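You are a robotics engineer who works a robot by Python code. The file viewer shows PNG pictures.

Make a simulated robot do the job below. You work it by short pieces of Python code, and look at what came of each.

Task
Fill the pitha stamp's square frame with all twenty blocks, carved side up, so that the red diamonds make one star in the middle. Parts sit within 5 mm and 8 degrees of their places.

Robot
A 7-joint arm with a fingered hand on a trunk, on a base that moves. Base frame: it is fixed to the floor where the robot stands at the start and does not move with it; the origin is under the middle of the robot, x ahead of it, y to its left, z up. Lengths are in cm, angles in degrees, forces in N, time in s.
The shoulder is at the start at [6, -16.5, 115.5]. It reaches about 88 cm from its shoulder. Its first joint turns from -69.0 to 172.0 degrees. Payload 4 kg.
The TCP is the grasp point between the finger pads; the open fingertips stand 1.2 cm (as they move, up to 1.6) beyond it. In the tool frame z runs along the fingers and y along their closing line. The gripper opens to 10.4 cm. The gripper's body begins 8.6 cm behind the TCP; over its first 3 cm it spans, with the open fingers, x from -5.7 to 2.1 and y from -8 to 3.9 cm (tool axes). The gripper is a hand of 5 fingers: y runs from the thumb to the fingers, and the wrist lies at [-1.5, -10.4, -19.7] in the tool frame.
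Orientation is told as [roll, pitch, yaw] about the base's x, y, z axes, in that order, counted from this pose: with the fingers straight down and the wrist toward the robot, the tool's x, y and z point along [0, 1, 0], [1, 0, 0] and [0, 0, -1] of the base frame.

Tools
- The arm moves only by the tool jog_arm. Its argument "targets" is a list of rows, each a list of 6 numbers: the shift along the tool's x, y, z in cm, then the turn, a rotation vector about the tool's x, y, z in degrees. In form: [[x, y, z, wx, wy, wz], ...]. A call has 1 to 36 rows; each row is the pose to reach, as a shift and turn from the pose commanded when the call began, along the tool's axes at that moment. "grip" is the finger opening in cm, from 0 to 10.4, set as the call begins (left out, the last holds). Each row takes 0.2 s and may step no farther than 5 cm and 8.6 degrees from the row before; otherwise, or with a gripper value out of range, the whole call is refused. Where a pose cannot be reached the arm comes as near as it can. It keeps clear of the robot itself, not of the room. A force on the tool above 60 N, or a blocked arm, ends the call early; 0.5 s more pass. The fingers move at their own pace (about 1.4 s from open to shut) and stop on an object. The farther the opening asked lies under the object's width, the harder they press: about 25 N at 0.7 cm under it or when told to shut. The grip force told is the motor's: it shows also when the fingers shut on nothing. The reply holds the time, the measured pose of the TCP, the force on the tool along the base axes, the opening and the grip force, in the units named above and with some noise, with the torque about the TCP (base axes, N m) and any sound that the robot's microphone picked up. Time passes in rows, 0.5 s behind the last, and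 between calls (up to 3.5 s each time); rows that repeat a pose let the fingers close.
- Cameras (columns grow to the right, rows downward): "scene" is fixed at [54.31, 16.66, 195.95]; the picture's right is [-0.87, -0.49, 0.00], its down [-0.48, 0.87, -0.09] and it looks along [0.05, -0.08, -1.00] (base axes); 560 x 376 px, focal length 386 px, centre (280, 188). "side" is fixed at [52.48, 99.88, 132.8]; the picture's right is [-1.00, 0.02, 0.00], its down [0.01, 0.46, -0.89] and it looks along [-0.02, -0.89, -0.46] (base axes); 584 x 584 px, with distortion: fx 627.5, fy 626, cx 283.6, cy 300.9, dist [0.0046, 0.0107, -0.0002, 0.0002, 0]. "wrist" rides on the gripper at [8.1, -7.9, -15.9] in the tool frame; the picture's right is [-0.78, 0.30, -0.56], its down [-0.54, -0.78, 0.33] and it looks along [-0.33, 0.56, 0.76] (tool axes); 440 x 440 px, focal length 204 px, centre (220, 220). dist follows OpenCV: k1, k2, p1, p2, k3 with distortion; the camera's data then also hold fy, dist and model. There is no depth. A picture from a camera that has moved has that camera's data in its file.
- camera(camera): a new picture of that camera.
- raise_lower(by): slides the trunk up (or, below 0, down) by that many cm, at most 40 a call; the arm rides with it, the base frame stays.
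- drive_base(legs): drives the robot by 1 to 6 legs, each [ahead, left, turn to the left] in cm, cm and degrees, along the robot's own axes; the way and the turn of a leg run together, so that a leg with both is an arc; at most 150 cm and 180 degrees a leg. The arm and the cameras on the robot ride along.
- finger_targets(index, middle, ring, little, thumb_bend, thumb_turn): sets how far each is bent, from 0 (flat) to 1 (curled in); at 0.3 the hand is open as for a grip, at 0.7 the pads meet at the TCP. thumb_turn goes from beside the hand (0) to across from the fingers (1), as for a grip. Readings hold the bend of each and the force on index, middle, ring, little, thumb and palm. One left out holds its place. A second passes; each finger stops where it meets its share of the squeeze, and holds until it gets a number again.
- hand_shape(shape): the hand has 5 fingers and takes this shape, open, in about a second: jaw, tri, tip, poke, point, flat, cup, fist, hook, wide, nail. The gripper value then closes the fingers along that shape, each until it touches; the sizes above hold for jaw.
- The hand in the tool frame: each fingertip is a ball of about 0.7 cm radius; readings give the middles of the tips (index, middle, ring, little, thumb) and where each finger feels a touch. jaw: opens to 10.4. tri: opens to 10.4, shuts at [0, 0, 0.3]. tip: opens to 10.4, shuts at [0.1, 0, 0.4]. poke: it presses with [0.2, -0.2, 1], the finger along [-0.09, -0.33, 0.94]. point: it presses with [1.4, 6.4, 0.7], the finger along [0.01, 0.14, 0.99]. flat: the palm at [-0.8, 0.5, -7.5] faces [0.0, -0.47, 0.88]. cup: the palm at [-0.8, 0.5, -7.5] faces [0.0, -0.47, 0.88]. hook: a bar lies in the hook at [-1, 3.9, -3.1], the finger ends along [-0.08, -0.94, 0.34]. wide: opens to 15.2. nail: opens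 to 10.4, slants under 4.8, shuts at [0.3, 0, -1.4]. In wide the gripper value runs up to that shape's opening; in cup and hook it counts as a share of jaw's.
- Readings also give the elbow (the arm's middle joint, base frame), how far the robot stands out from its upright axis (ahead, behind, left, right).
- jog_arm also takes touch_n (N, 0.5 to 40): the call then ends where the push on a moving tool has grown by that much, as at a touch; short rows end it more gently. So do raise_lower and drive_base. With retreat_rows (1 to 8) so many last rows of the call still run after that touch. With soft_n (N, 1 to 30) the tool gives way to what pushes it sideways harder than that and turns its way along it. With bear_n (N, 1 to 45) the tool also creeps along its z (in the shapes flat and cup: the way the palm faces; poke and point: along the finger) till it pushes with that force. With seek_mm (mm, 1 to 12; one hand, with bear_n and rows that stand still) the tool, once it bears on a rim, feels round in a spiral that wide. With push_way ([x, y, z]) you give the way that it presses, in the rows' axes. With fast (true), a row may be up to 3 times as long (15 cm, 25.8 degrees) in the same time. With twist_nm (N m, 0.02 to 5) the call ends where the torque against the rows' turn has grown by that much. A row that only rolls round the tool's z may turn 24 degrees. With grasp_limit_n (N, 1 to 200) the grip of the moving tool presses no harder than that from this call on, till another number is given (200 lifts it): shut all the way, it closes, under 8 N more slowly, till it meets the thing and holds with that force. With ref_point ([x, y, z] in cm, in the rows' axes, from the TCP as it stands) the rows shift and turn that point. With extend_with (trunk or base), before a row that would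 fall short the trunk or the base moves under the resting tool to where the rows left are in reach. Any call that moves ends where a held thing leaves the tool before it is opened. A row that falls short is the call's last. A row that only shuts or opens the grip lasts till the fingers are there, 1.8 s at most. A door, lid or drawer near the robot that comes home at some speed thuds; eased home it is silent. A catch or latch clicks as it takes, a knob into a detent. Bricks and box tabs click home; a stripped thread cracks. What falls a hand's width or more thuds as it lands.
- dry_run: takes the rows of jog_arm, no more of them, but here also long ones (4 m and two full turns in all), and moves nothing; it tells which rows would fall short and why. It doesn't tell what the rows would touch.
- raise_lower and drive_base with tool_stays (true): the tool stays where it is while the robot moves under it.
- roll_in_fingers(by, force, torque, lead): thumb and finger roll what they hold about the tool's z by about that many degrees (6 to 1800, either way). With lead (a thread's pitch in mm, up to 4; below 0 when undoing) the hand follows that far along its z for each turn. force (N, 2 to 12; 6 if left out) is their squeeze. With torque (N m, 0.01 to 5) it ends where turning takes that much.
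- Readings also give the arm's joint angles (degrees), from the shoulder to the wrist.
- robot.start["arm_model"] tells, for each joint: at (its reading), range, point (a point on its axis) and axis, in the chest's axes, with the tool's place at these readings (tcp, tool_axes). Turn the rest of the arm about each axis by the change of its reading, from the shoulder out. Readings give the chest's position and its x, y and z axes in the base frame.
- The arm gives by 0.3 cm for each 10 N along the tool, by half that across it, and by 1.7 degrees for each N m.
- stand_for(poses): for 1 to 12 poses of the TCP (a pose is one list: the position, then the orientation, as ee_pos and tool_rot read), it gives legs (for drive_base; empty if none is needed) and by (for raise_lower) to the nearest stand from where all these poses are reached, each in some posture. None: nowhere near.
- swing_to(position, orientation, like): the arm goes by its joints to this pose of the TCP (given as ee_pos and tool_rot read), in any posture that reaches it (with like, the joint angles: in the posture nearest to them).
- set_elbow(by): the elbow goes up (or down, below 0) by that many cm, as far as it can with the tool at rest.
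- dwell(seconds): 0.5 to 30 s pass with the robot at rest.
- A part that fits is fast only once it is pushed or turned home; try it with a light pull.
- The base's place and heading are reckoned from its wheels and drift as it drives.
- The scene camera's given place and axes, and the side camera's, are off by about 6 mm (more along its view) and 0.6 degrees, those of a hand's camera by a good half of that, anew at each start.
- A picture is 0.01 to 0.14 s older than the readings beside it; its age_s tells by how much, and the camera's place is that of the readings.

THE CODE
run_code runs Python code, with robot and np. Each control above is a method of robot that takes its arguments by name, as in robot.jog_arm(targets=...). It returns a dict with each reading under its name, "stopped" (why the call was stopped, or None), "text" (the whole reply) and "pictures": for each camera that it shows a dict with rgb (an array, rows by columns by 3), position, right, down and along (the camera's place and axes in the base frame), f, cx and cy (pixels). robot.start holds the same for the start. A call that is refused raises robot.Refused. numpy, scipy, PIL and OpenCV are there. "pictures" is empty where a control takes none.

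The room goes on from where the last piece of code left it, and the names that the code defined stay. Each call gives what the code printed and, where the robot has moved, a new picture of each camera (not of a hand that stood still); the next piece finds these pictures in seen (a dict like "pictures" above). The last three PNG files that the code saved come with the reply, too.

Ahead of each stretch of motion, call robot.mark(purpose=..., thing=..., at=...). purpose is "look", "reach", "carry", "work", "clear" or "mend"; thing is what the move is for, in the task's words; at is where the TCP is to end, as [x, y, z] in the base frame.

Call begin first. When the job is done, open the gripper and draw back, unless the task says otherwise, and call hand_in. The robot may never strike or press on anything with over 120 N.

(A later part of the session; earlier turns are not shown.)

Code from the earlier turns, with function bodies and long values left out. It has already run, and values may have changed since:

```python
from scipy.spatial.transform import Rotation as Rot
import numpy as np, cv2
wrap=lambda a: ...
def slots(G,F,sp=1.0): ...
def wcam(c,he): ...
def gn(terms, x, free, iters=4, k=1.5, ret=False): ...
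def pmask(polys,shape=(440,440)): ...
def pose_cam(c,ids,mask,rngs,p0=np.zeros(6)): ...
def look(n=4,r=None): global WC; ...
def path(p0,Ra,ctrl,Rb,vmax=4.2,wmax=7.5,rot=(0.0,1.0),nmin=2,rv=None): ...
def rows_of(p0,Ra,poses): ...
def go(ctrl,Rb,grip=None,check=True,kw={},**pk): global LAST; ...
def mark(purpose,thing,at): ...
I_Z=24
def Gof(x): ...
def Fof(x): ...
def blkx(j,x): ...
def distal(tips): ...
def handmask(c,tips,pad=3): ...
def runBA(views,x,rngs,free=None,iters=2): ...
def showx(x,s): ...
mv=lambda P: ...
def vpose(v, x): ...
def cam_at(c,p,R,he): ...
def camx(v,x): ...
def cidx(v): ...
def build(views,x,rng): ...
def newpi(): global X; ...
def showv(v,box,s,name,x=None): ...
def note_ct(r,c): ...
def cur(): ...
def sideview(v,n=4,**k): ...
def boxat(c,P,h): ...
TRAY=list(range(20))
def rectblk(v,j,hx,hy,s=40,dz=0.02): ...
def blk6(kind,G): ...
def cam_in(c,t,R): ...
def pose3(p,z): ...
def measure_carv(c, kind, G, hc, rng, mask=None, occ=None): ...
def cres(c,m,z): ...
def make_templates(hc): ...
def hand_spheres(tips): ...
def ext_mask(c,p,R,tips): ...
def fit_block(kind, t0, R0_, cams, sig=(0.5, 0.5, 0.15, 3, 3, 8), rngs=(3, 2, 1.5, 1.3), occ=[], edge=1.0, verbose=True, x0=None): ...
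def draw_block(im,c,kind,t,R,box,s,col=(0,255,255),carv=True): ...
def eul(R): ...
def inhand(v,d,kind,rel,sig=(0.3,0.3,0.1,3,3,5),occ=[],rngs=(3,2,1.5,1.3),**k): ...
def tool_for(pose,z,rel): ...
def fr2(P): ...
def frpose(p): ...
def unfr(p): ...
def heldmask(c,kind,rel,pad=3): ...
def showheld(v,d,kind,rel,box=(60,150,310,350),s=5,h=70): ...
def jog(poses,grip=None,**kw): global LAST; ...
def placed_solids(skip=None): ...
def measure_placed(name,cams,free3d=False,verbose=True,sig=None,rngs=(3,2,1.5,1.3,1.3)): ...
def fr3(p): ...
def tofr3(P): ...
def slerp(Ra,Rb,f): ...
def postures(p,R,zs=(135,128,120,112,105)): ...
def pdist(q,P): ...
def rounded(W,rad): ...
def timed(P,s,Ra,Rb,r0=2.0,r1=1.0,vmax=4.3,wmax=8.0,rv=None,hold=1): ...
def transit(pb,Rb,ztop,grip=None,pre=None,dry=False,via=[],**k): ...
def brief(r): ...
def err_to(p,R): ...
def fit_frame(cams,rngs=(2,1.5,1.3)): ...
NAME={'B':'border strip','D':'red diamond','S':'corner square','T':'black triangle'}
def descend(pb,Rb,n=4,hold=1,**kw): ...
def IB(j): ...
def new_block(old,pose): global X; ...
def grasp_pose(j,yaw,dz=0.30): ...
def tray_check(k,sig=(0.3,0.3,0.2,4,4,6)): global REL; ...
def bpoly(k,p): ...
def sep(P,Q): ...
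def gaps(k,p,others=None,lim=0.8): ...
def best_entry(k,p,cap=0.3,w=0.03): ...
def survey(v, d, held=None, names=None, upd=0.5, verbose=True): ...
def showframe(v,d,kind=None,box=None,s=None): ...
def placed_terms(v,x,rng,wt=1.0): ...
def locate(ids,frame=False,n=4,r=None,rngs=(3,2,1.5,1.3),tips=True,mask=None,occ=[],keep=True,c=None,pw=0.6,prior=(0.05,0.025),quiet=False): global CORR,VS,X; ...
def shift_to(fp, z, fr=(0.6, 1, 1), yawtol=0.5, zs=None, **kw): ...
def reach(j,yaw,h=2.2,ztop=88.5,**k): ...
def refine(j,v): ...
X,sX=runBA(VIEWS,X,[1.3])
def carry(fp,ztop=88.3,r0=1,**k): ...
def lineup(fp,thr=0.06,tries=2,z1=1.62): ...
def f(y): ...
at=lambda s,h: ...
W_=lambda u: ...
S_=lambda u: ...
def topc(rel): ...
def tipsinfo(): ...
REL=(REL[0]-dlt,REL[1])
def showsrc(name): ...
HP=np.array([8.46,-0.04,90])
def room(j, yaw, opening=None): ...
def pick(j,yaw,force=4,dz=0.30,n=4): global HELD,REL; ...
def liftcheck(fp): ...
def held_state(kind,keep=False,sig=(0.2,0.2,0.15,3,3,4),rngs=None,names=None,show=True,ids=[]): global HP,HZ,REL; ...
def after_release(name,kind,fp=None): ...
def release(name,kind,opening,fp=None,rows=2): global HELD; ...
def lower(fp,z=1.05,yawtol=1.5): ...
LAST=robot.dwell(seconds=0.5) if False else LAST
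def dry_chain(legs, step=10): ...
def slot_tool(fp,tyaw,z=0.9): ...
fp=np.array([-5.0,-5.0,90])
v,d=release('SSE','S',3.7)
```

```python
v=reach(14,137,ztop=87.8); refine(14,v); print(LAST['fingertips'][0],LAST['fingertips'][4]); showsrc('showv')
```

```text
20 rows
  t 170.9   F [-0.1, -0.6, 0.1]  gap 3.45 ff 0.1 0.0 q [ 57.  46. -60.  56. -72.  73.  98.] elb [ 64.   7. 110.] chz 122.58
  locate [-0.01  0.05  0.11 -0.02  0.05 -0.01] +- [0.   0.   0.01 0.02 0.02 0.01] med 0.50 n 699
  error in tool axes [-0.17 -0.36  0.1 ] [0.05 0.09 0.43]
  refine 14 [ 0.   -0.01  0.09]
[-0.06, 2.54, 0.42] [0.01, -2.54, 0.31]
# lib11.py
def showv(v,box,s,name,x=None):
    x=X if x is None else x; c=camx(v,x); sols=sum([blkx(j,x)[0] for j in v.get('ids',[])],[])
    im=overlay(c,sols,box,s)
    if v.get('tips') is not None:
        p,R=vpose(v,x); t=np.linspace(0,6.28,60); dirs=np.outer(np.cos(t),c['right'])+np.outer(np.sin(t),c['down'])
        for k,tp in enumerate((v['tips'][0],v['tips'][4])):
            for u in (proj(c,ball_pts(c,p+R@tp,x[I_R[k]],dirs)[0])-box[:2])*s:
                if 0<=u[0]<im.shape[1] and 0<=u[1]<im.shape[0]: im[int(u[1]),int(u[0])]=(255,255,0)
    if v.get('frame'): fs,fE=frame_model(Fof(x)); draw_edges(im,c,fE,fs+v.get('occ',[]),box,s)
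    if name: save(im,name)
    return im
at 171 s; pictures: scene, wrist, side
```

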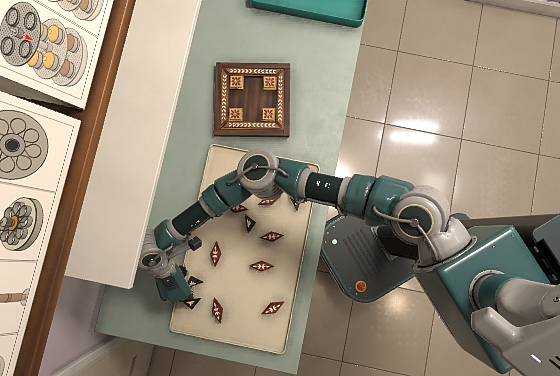

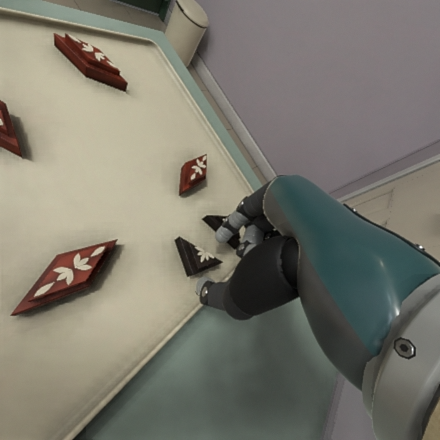

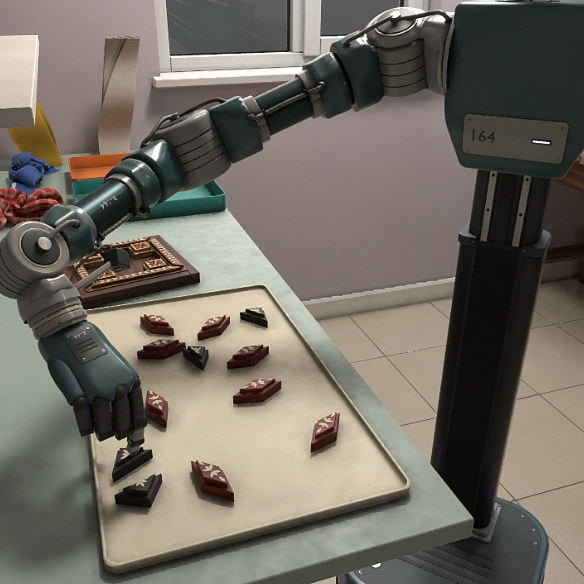

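```python
v,d=pick(14,137,force=4.5,dz=0.24); print(LAST['touch'])
```

```text
5 rows
  t 171.9   F [0.1, -0.1, -0.7]  gap 3.45 ff 0.1 0.1 q [ 56.  44. -60.  53. -72.  72.  96.] elb [ 63.   8. 109.] chz 122.58
  locate [-0.08  0.1  -0.03 -0.   -0.01 -0.07] +- [0.   0.   0.01 0.02 0.01 0.01] med 0.51 n 732
  error in tool axes [-0.06  0.06 -0.06] [-0.13  0.16  0.01]
2 rows
  t 173.4   F [0.4, 0.2, 1.0] [-0.26, 0.36, 0.62] gap 0.84 ff 3.9 3.7 q [ 56.  44. -60.  53. -72.  72.  96.] elb [ 63.   8. 109.] chz 122.58
   ['touch: [[0.13, 0.55, 0.48], -, -, -, [0.15, -0.99, 0.32]]']
  locate [-0.07  0.1  -0.04 -0.01  0.03 -0.08] +- [0.   0.   0.01 0.02 0.02 0.01] med 0.50 n 652
  error in tool axes [-0.06  0.04 -0.1 ] [-0.13  0.16  0.01]
 fit T [ 0.21 -0.03  0.02 -1.24  2.14 -3.73] +- [0.02 0.01 0.01 0.68 0.42 0.37] [(50, 0.73), (30, 0.69)]
 block at [69.76 41.48 80.66] [  -1.31    2.1  -136.38]  top centre in tool [0.32 0.05 0.32]
[0.12, 1.0, 0.38] [0.02, -1.61, 0.39]
[[0.13, 0.55, 0.48], None, None, None, [0.15, -0.99, 0.32]]
at 173 s; pictures: scene, wrist, side, b.png, c.png
```

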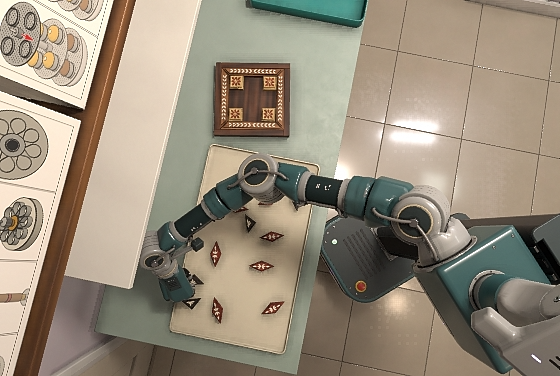

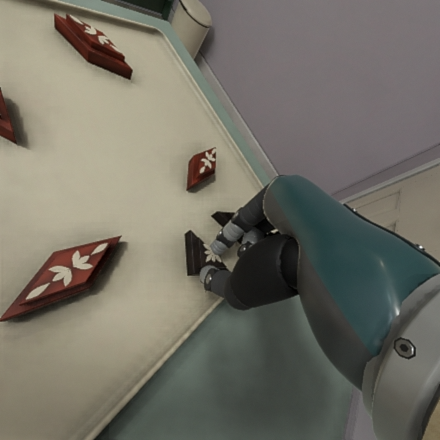

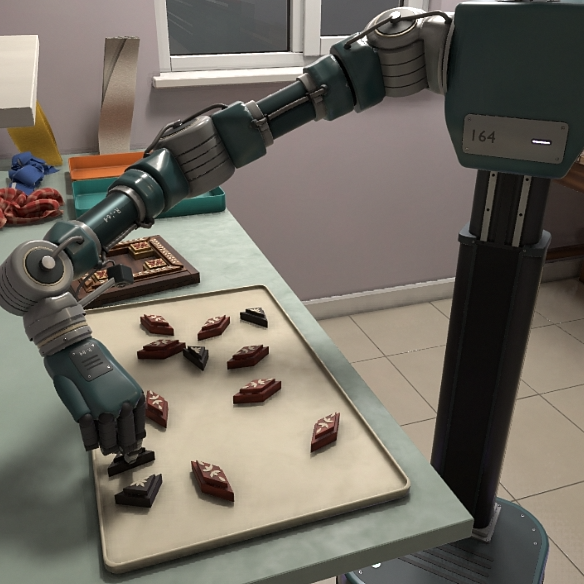

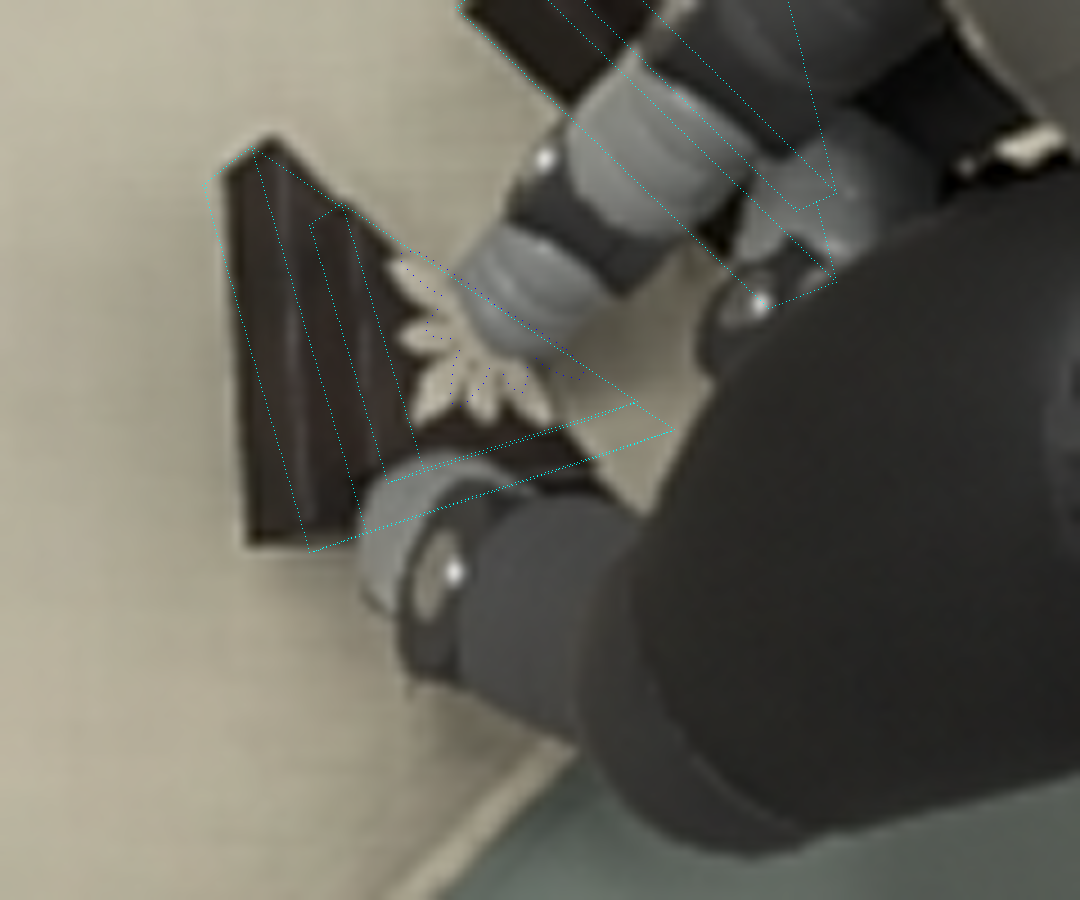

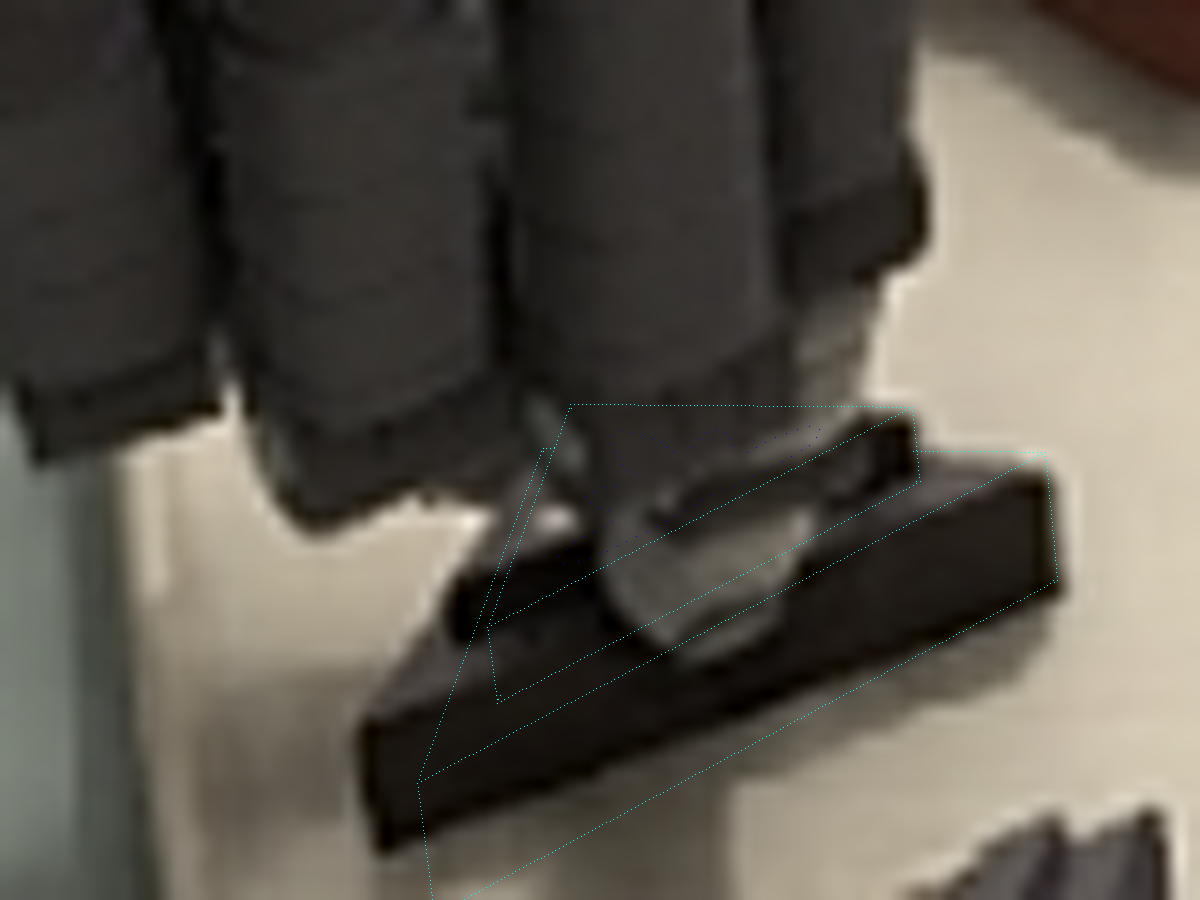

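```python
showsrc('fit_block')
c=look(6,LAST); rel0=REL
v=locate(TRAY,c=c,mask=heldmask(c,'T',REL,10),tips=False,keep=False,occ=placed_solids()); d=sideview(v,4); vv=dict(v,mask=handmask(c,c['tips']))
p,R=vpose(v,X)
for dy,dx in ((-20,0.2),(-25,0.4),(-15,0.2)):
    t,Rb=pose3(X[IB(14)]+[0,0,dy],X[I_Z]); rel=(R.T@(t-p)+[dx,0,0],R.T@Rb)
    rel=inhand(vv,d,'T',rel,sig=(0.4,0.4,0.05,2,2,8),rngs=(6,5,4,3,2,1.5,1.3))
REL=rel; showheld(v,d,'T',REL,box=(160,215,280,315),s=9,h=40)
```

```text
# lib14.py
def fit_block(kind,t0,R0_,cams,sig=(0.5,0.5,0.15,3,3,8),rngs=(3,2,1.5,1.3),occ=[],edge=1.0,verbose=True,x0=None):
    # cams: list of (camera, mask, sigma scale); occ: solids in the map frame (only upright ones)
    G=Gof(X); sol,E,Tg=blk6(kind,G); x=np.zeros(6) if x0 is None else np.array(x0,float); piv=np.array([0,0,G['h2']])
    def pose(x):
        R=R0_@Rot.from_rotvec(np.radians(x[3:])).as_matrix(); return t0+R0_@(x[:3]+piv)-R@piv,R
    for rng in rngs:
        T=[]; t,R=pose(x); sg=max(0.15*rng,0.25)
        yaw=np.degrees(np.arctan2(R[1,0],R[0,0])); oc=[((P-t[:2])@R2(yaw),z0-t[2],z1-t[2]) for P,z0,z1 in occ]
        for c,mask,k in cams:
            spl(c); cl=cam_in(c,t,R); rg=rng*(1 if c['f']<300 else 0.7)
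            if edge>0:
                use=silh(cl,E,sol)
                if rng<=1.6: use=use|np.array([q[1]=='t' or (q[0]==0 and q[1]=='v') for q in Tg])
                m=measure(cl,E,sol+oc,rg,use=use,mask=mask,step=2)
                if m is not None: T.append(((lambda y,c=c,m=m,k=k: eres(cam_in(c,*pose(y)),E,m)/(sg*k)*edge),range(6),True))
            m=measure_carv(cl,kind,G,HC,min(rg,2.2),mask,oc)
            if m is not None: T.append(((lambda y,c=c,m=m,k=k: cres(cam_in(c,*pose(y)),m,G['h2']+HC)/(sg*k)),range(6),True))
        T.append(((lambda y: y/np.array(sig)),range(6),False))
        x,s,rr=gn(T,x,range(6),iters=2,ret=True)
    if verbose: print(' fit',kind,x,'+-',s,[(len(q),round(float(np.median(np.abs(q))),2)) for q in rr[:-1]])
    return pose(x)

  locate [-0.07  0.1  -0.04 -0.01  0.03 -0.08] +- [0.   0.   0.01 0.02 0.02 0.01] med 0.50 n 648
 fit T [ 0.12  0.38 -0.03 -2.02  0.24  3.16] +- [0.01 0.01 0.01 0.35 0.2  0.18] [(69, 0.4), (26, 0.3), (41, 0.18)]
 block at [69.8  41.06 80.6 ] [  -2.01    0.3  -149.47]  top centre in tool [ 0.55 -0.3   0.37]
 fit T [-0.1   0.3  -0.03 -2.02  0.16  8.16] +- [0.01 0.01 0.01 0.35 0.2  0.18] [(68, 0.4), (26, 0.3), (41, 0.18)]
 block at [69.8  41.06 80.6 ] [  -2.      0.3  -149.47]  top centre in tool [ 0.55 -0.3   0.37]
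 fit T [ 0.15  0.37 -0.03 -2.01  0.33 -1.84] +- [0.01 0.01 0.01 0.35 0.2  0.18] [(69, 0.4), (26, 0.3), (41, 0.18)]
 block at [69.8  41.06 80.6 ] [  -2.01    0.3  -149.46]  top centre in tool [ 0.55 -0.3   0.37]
at 173 s; pictures: b.png, c.png
```

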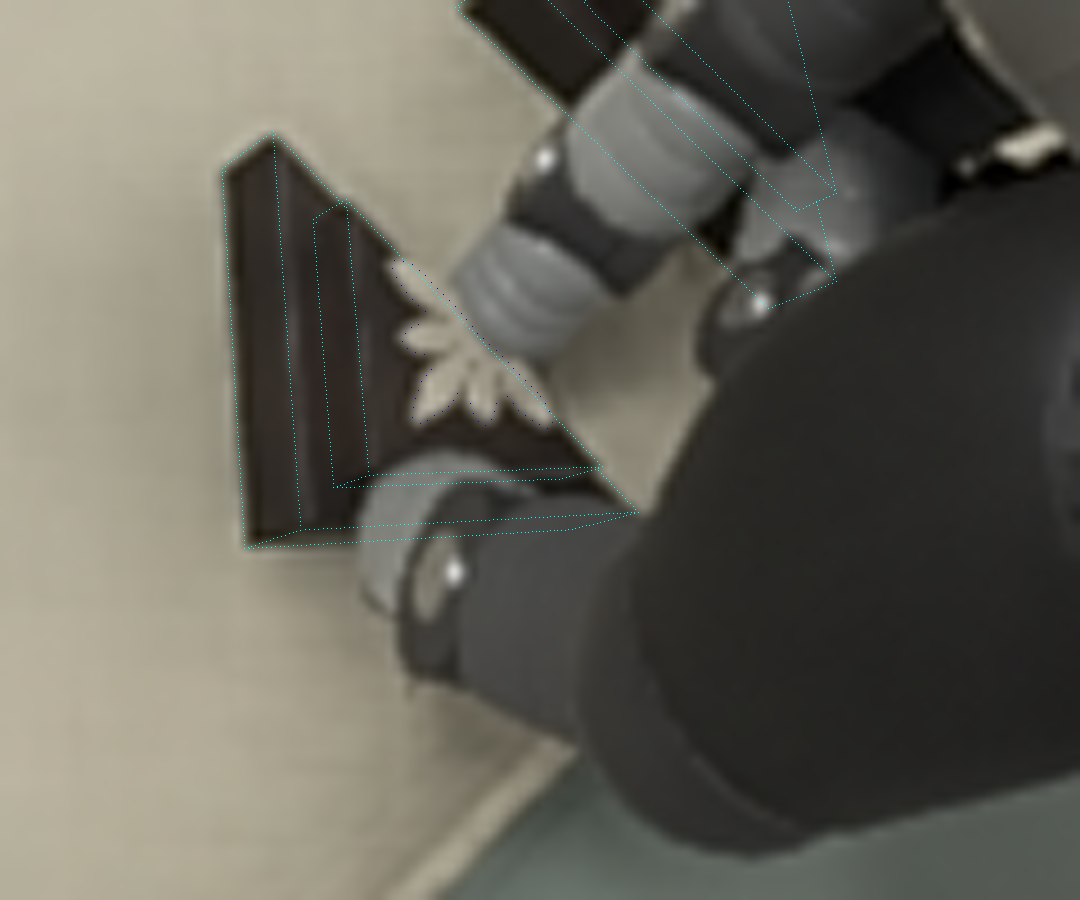

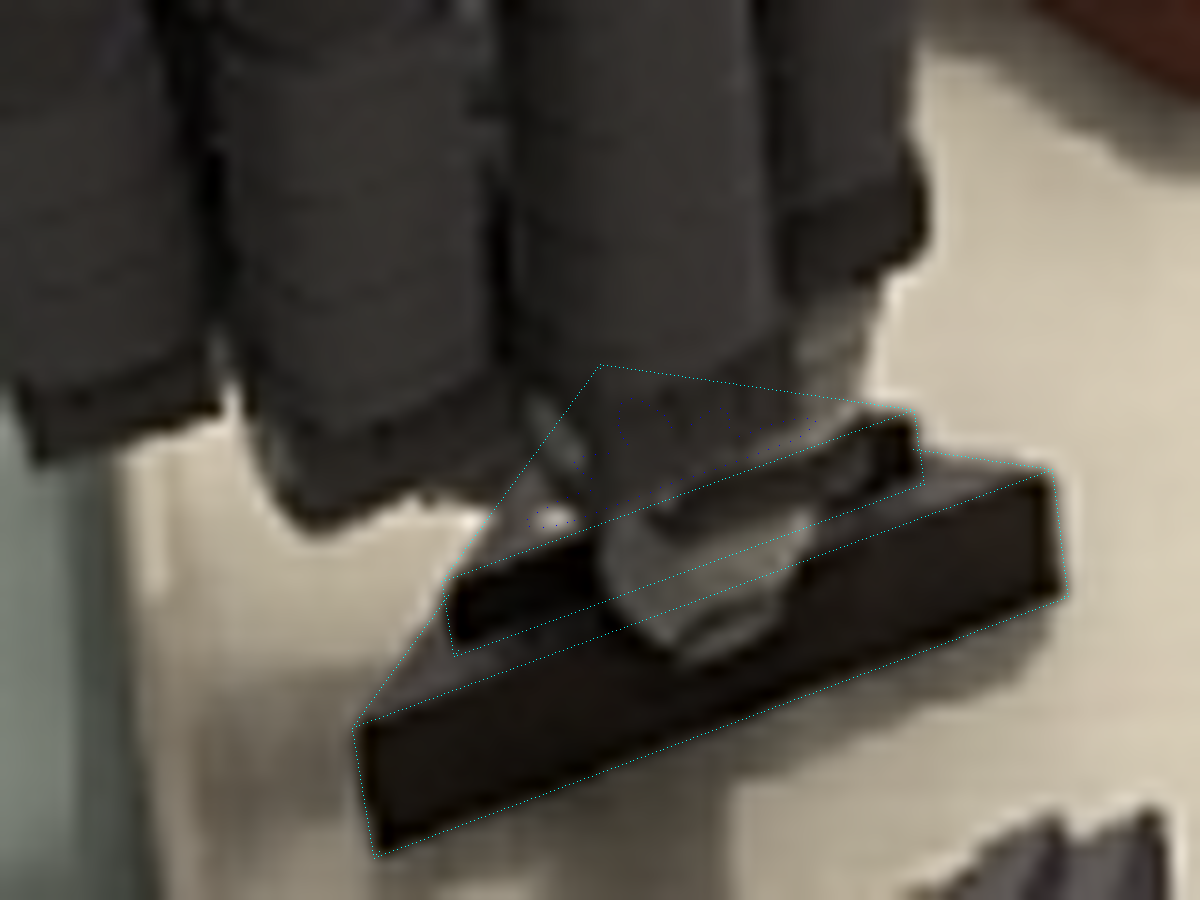

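```python
print({n:np.round(frpose(np.array(q[-3:] if len(q)==3 else q[1])),2).tolist() for n,q in slots(Gof(X),Fof(X)).items() if n[0] in 'TD'})
fp=np.array([0,6.0,180.]); print(gaps('T',fp))
ph,Rh=tool_for(unfr(fp),X[31]+1,REL); mark('carry',NAME['T'],ph); rel0=REL
p0,Ra=cur(); jog([(p0+[0,0,z],Ra) for z in (0.25,0.6,0.6)]); v,d=tray_check('T')
print(topc(rel0),topc(REL),np.degrees(Rot.from_matrix(REL[1]@rel0[1].T).as_rotvec()))
```

```text
{'TN': [5.94, -0.0, 90.0], 'TW': [0.0, 5.94, -180.0], 'TS': [-5.94, -0.0, -90.0], 'TE': [-0.0, -5.94, 0.0], 'D0': [3.58, 1.48, 22.5], 'D1': [1.48, 3.58, 67.5], 'D2': [-1.48, 3.58, 112.5], 'D3': [-3.58, 1.48, 157.5], 'D4': [-3.58, -1.48, -157.5], 'D5': [-1.48, -3.58, -112.5], 'D6': [1.48, -3.58, -67.5], 'D7': [3.58, -1.48, -22.5]}
{'BW': 0.08, 'SNW': 0.073, 'SWS': 0.15}
3 rows
  t 174.2   F [-0.1, -0.5, 0.0]  gap 0.79 ff 3.1 2.9 q [ 56.  45. -60.  54. -72.  72.  97.] elb [ 64.   7. 109.] chz 122.58
   ['touch: [[0.28, 0.5, 0.59], -, -, -, [0.33, -0.96, 0.38]]']
  locate [-0.07 -0.01 -0.05 -0.    0.03 -0.01] +- [0.   0.   0.01 0.02 0.02 0.01] med 0.48 n 646
 fit T [ 0.06  0.02 -0.03 -0.38  0.14 -1.19] +- [0.01 0.01 0.01 0.39 0.21 0.2 ] [(67, 0.34), (22, 0.36), (45, 0.22)]
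 block at [69.77 40.92 81.08] [  -2.35    0.4  -150.65]  top centre in tool [ 0.62 -0.3   0.4 ]
[ 0.55 -0.3   0.37] [ 0.62 -0.3   0.4 ] [-0.34 -0.25  1.18]
at 174 s; pictures: scene, wrist, side, b.png, c.png
```

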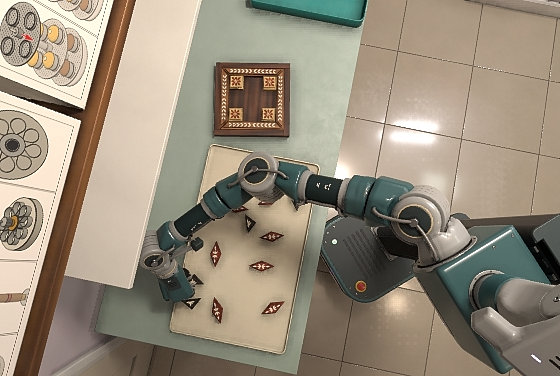

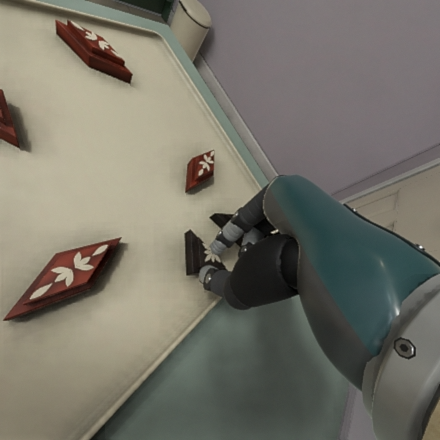

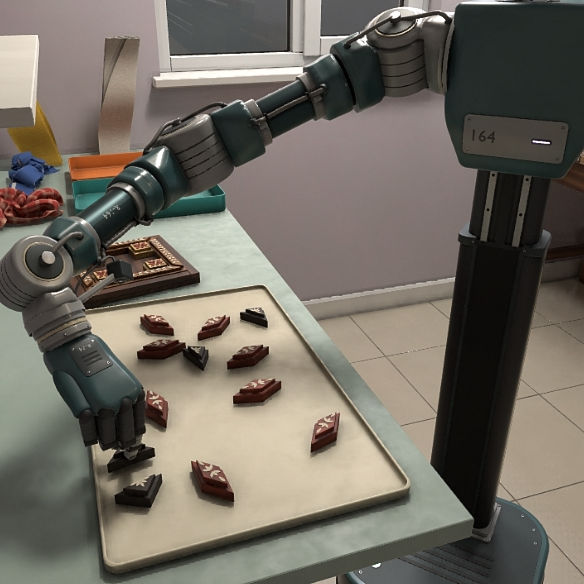

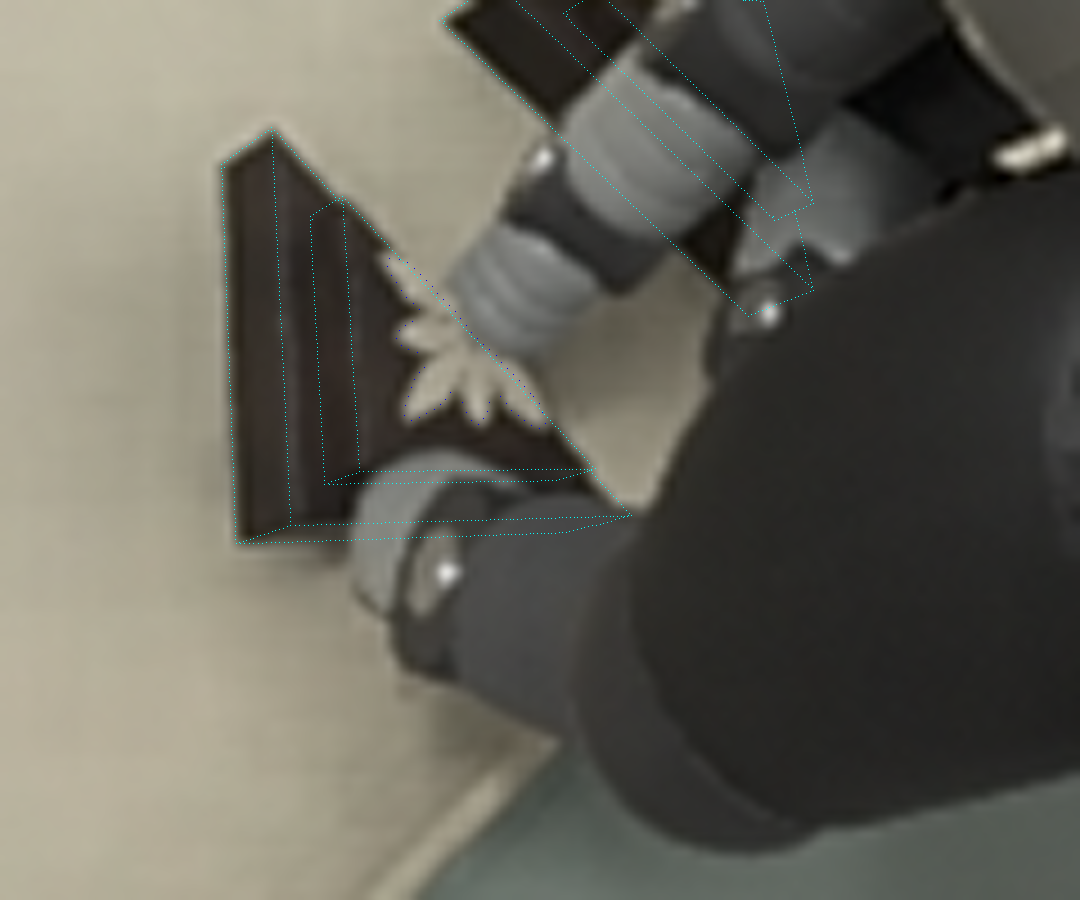

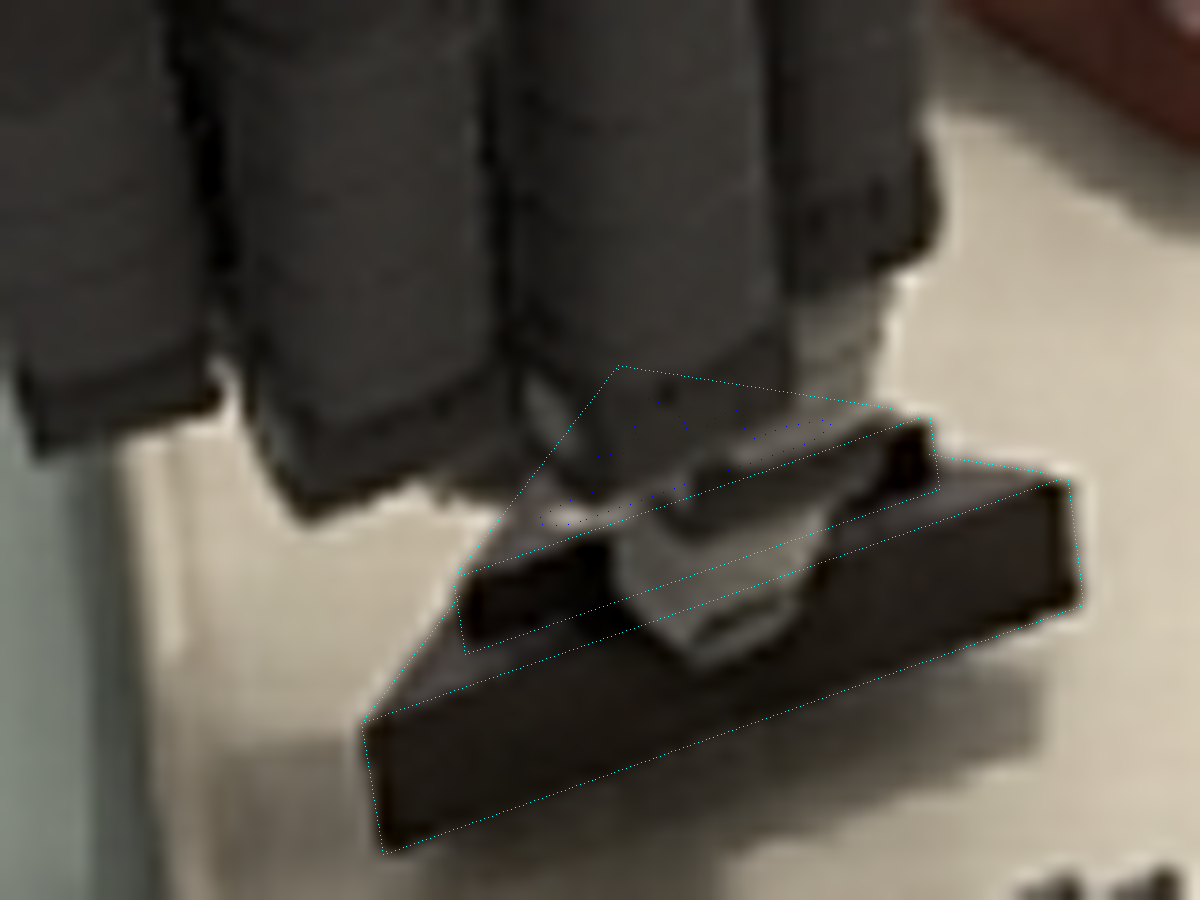

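```python
rel0=REL; LAST=robot.dwell(seconds=1.5); brief(LAST); v,d=tray_check('T')
print(topc(rel0),topc(REL),np.degrees(Rot.from_matrix(REL[1]@rel0[1].T).as_rotvec()),LAST['fingertips'][0],LAST['fingertips'][4],LAST['grip_force'])
```

```text
t 175.7   F [0.5, -0.4, 0.3] [-0.05, 0.1, -0.01] gap 0.78 ff 3.0 2.9 q [ 56.  45. -60.  54. -72.  72.  97.] elb [ 64.   7. 109.] chz 122.58
   ['touch: [[0.25, 0.46, 0.5], -, -, -, [0.24, -0.94, 0.43]]']
  locate [-0.06 -0.   -0.05 -0.    0.02 -0.02] +- [0.   0.   0.01 0.02 0.02 0.01] med 0.51 n 641
 fit T [ 0.    0.    0.   -0.14 -0.02  0.06] +- [0.01 0.01 0.01 0.39 0.21 0.2 ] [(66, 0.37), (22, 0.39), (45, 0.26)]
 block at [69.76 40.95 81.06] [  -2.49    0.35 -150.6 ]  top centre in tool [ 0.62 -0.31  0.4 ]
[ 0.62 -0.3   0.4 ] [ 0.62 -0.31  0.4 ] [-0.13 -0.02 -0.06] [0.13, 0.97, 0.53] [0.02, -1.61, 0.39] 3.2
at 176 s; pictures: scene, wrist, side, b.png, c.png
```

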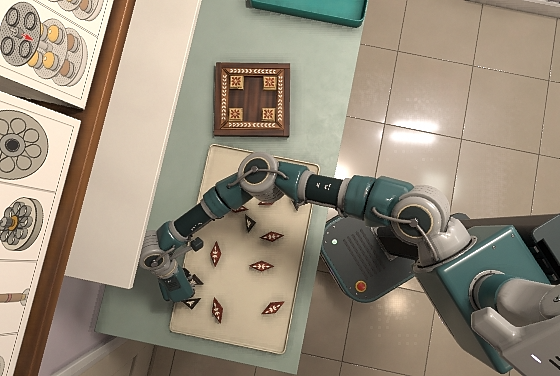

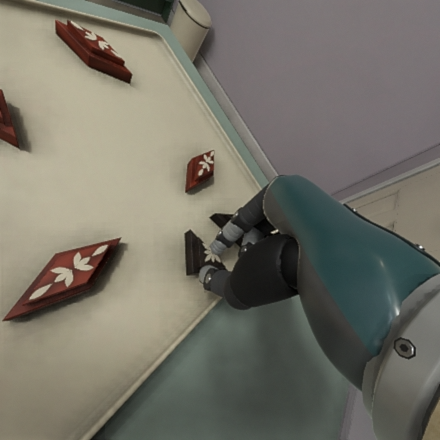

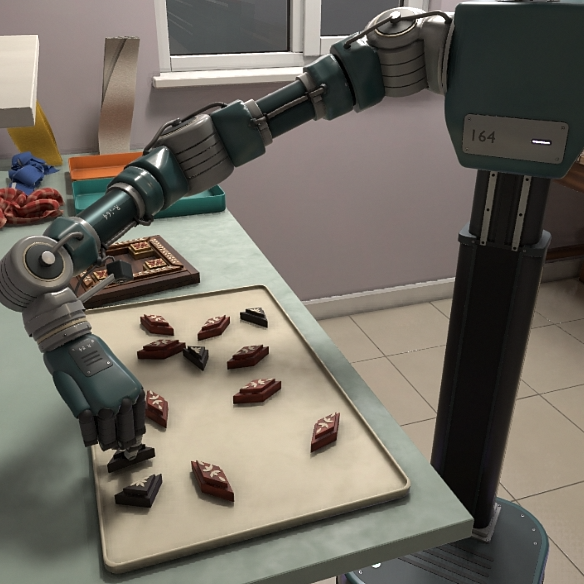

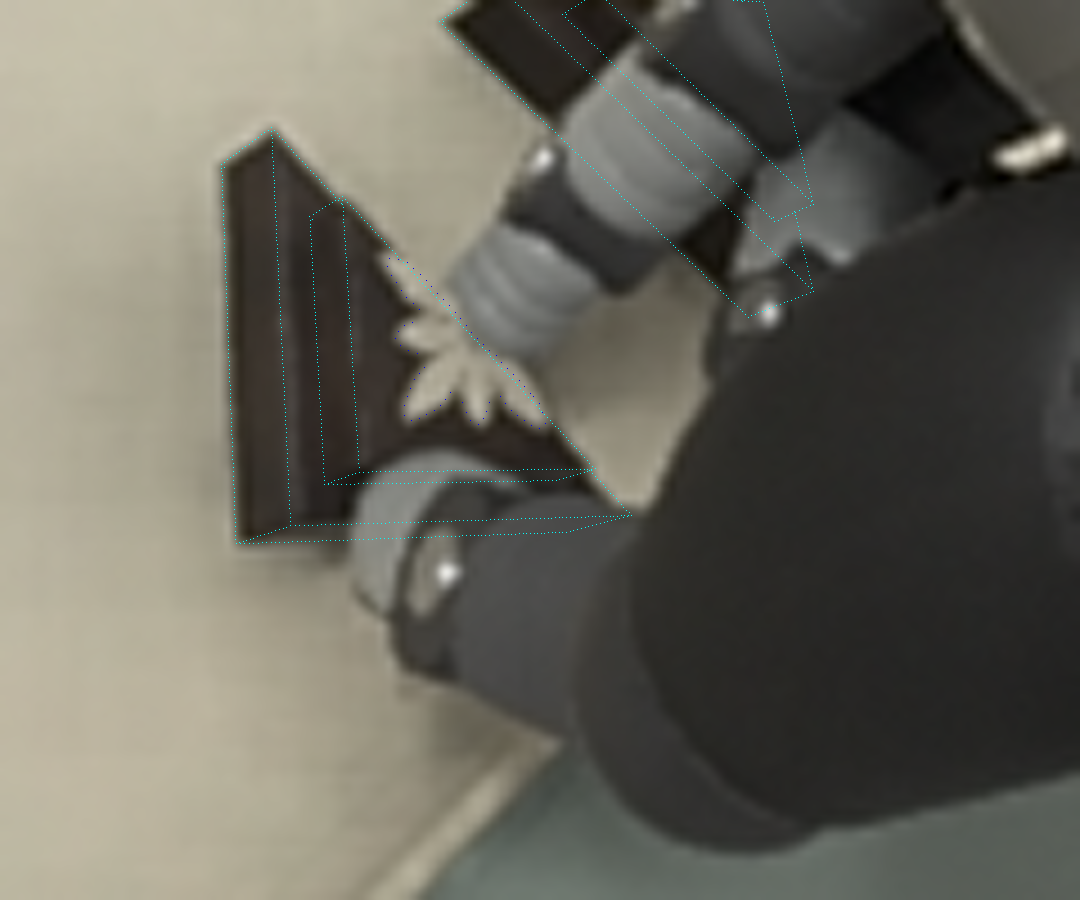

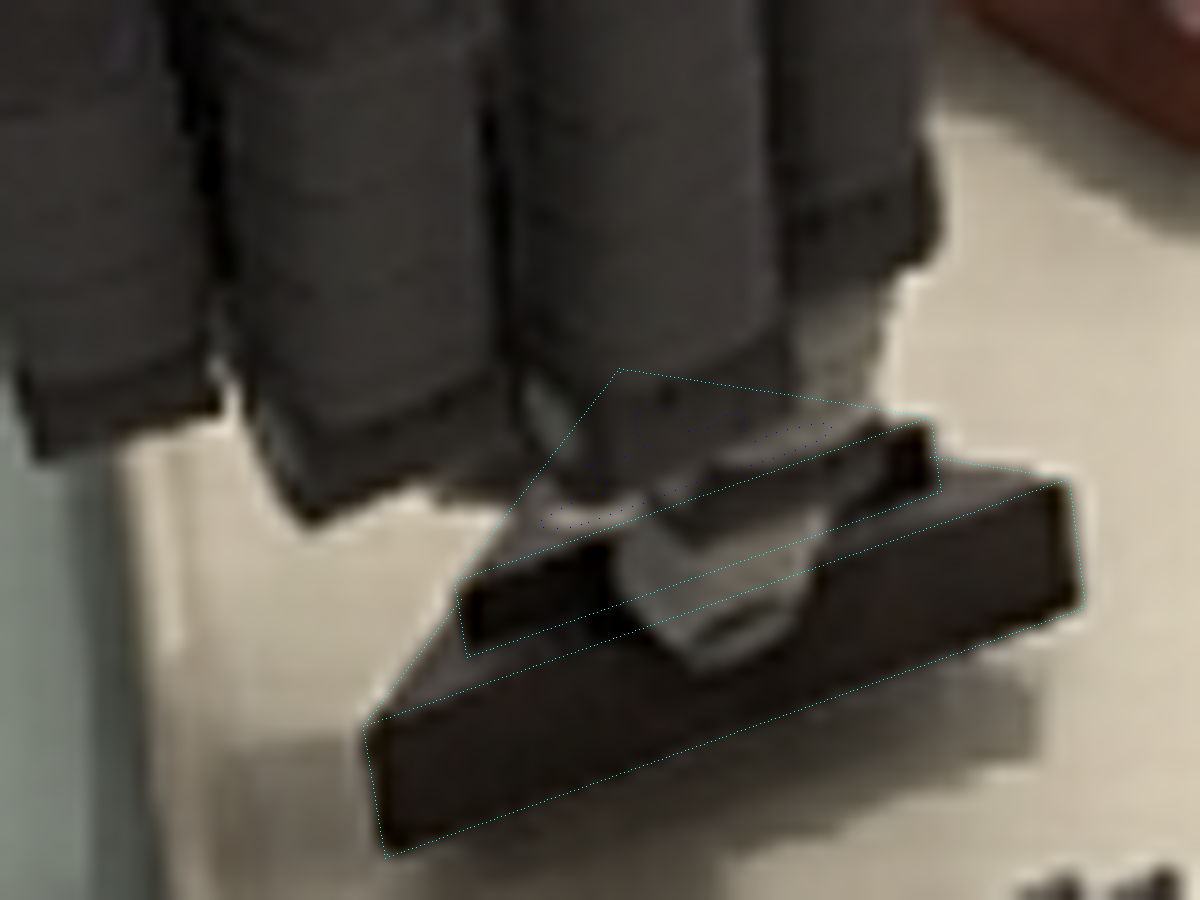

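```python
eT=best_entry('T',[0,5.9,180]); print(eT,gaps('T',eT))
v,d=carry(eT,ztop=86.9,vmax=3.8)
```

```text
[ -0.04   5.97 180.  ] {'BW': 0.115, 'SNW': 0.114, 'SWS': 0.097}
18 rows
  t 177.9 stop stopped in row 9: the held thing left the tool; the commanded pose is now the measured one F [-0.3, 0.7, -0.2]  gap 0.02 ff 0.1 0.0 q [ 40.  76. -54.  77. -57.  72.  88.] elb [ 65. -10. 116.] chz 122.45
Traceback (most recent call last):
  File "code108", line 2, in <module>
    v,d=carry(eT,ztop=86.9,vmax=3.8)
        ~~~~~^^^^^^^^^^^^^^^^^^^^^^^
RuntimeError: stopped
at 178 s; pictures: scene, wrist, side
```

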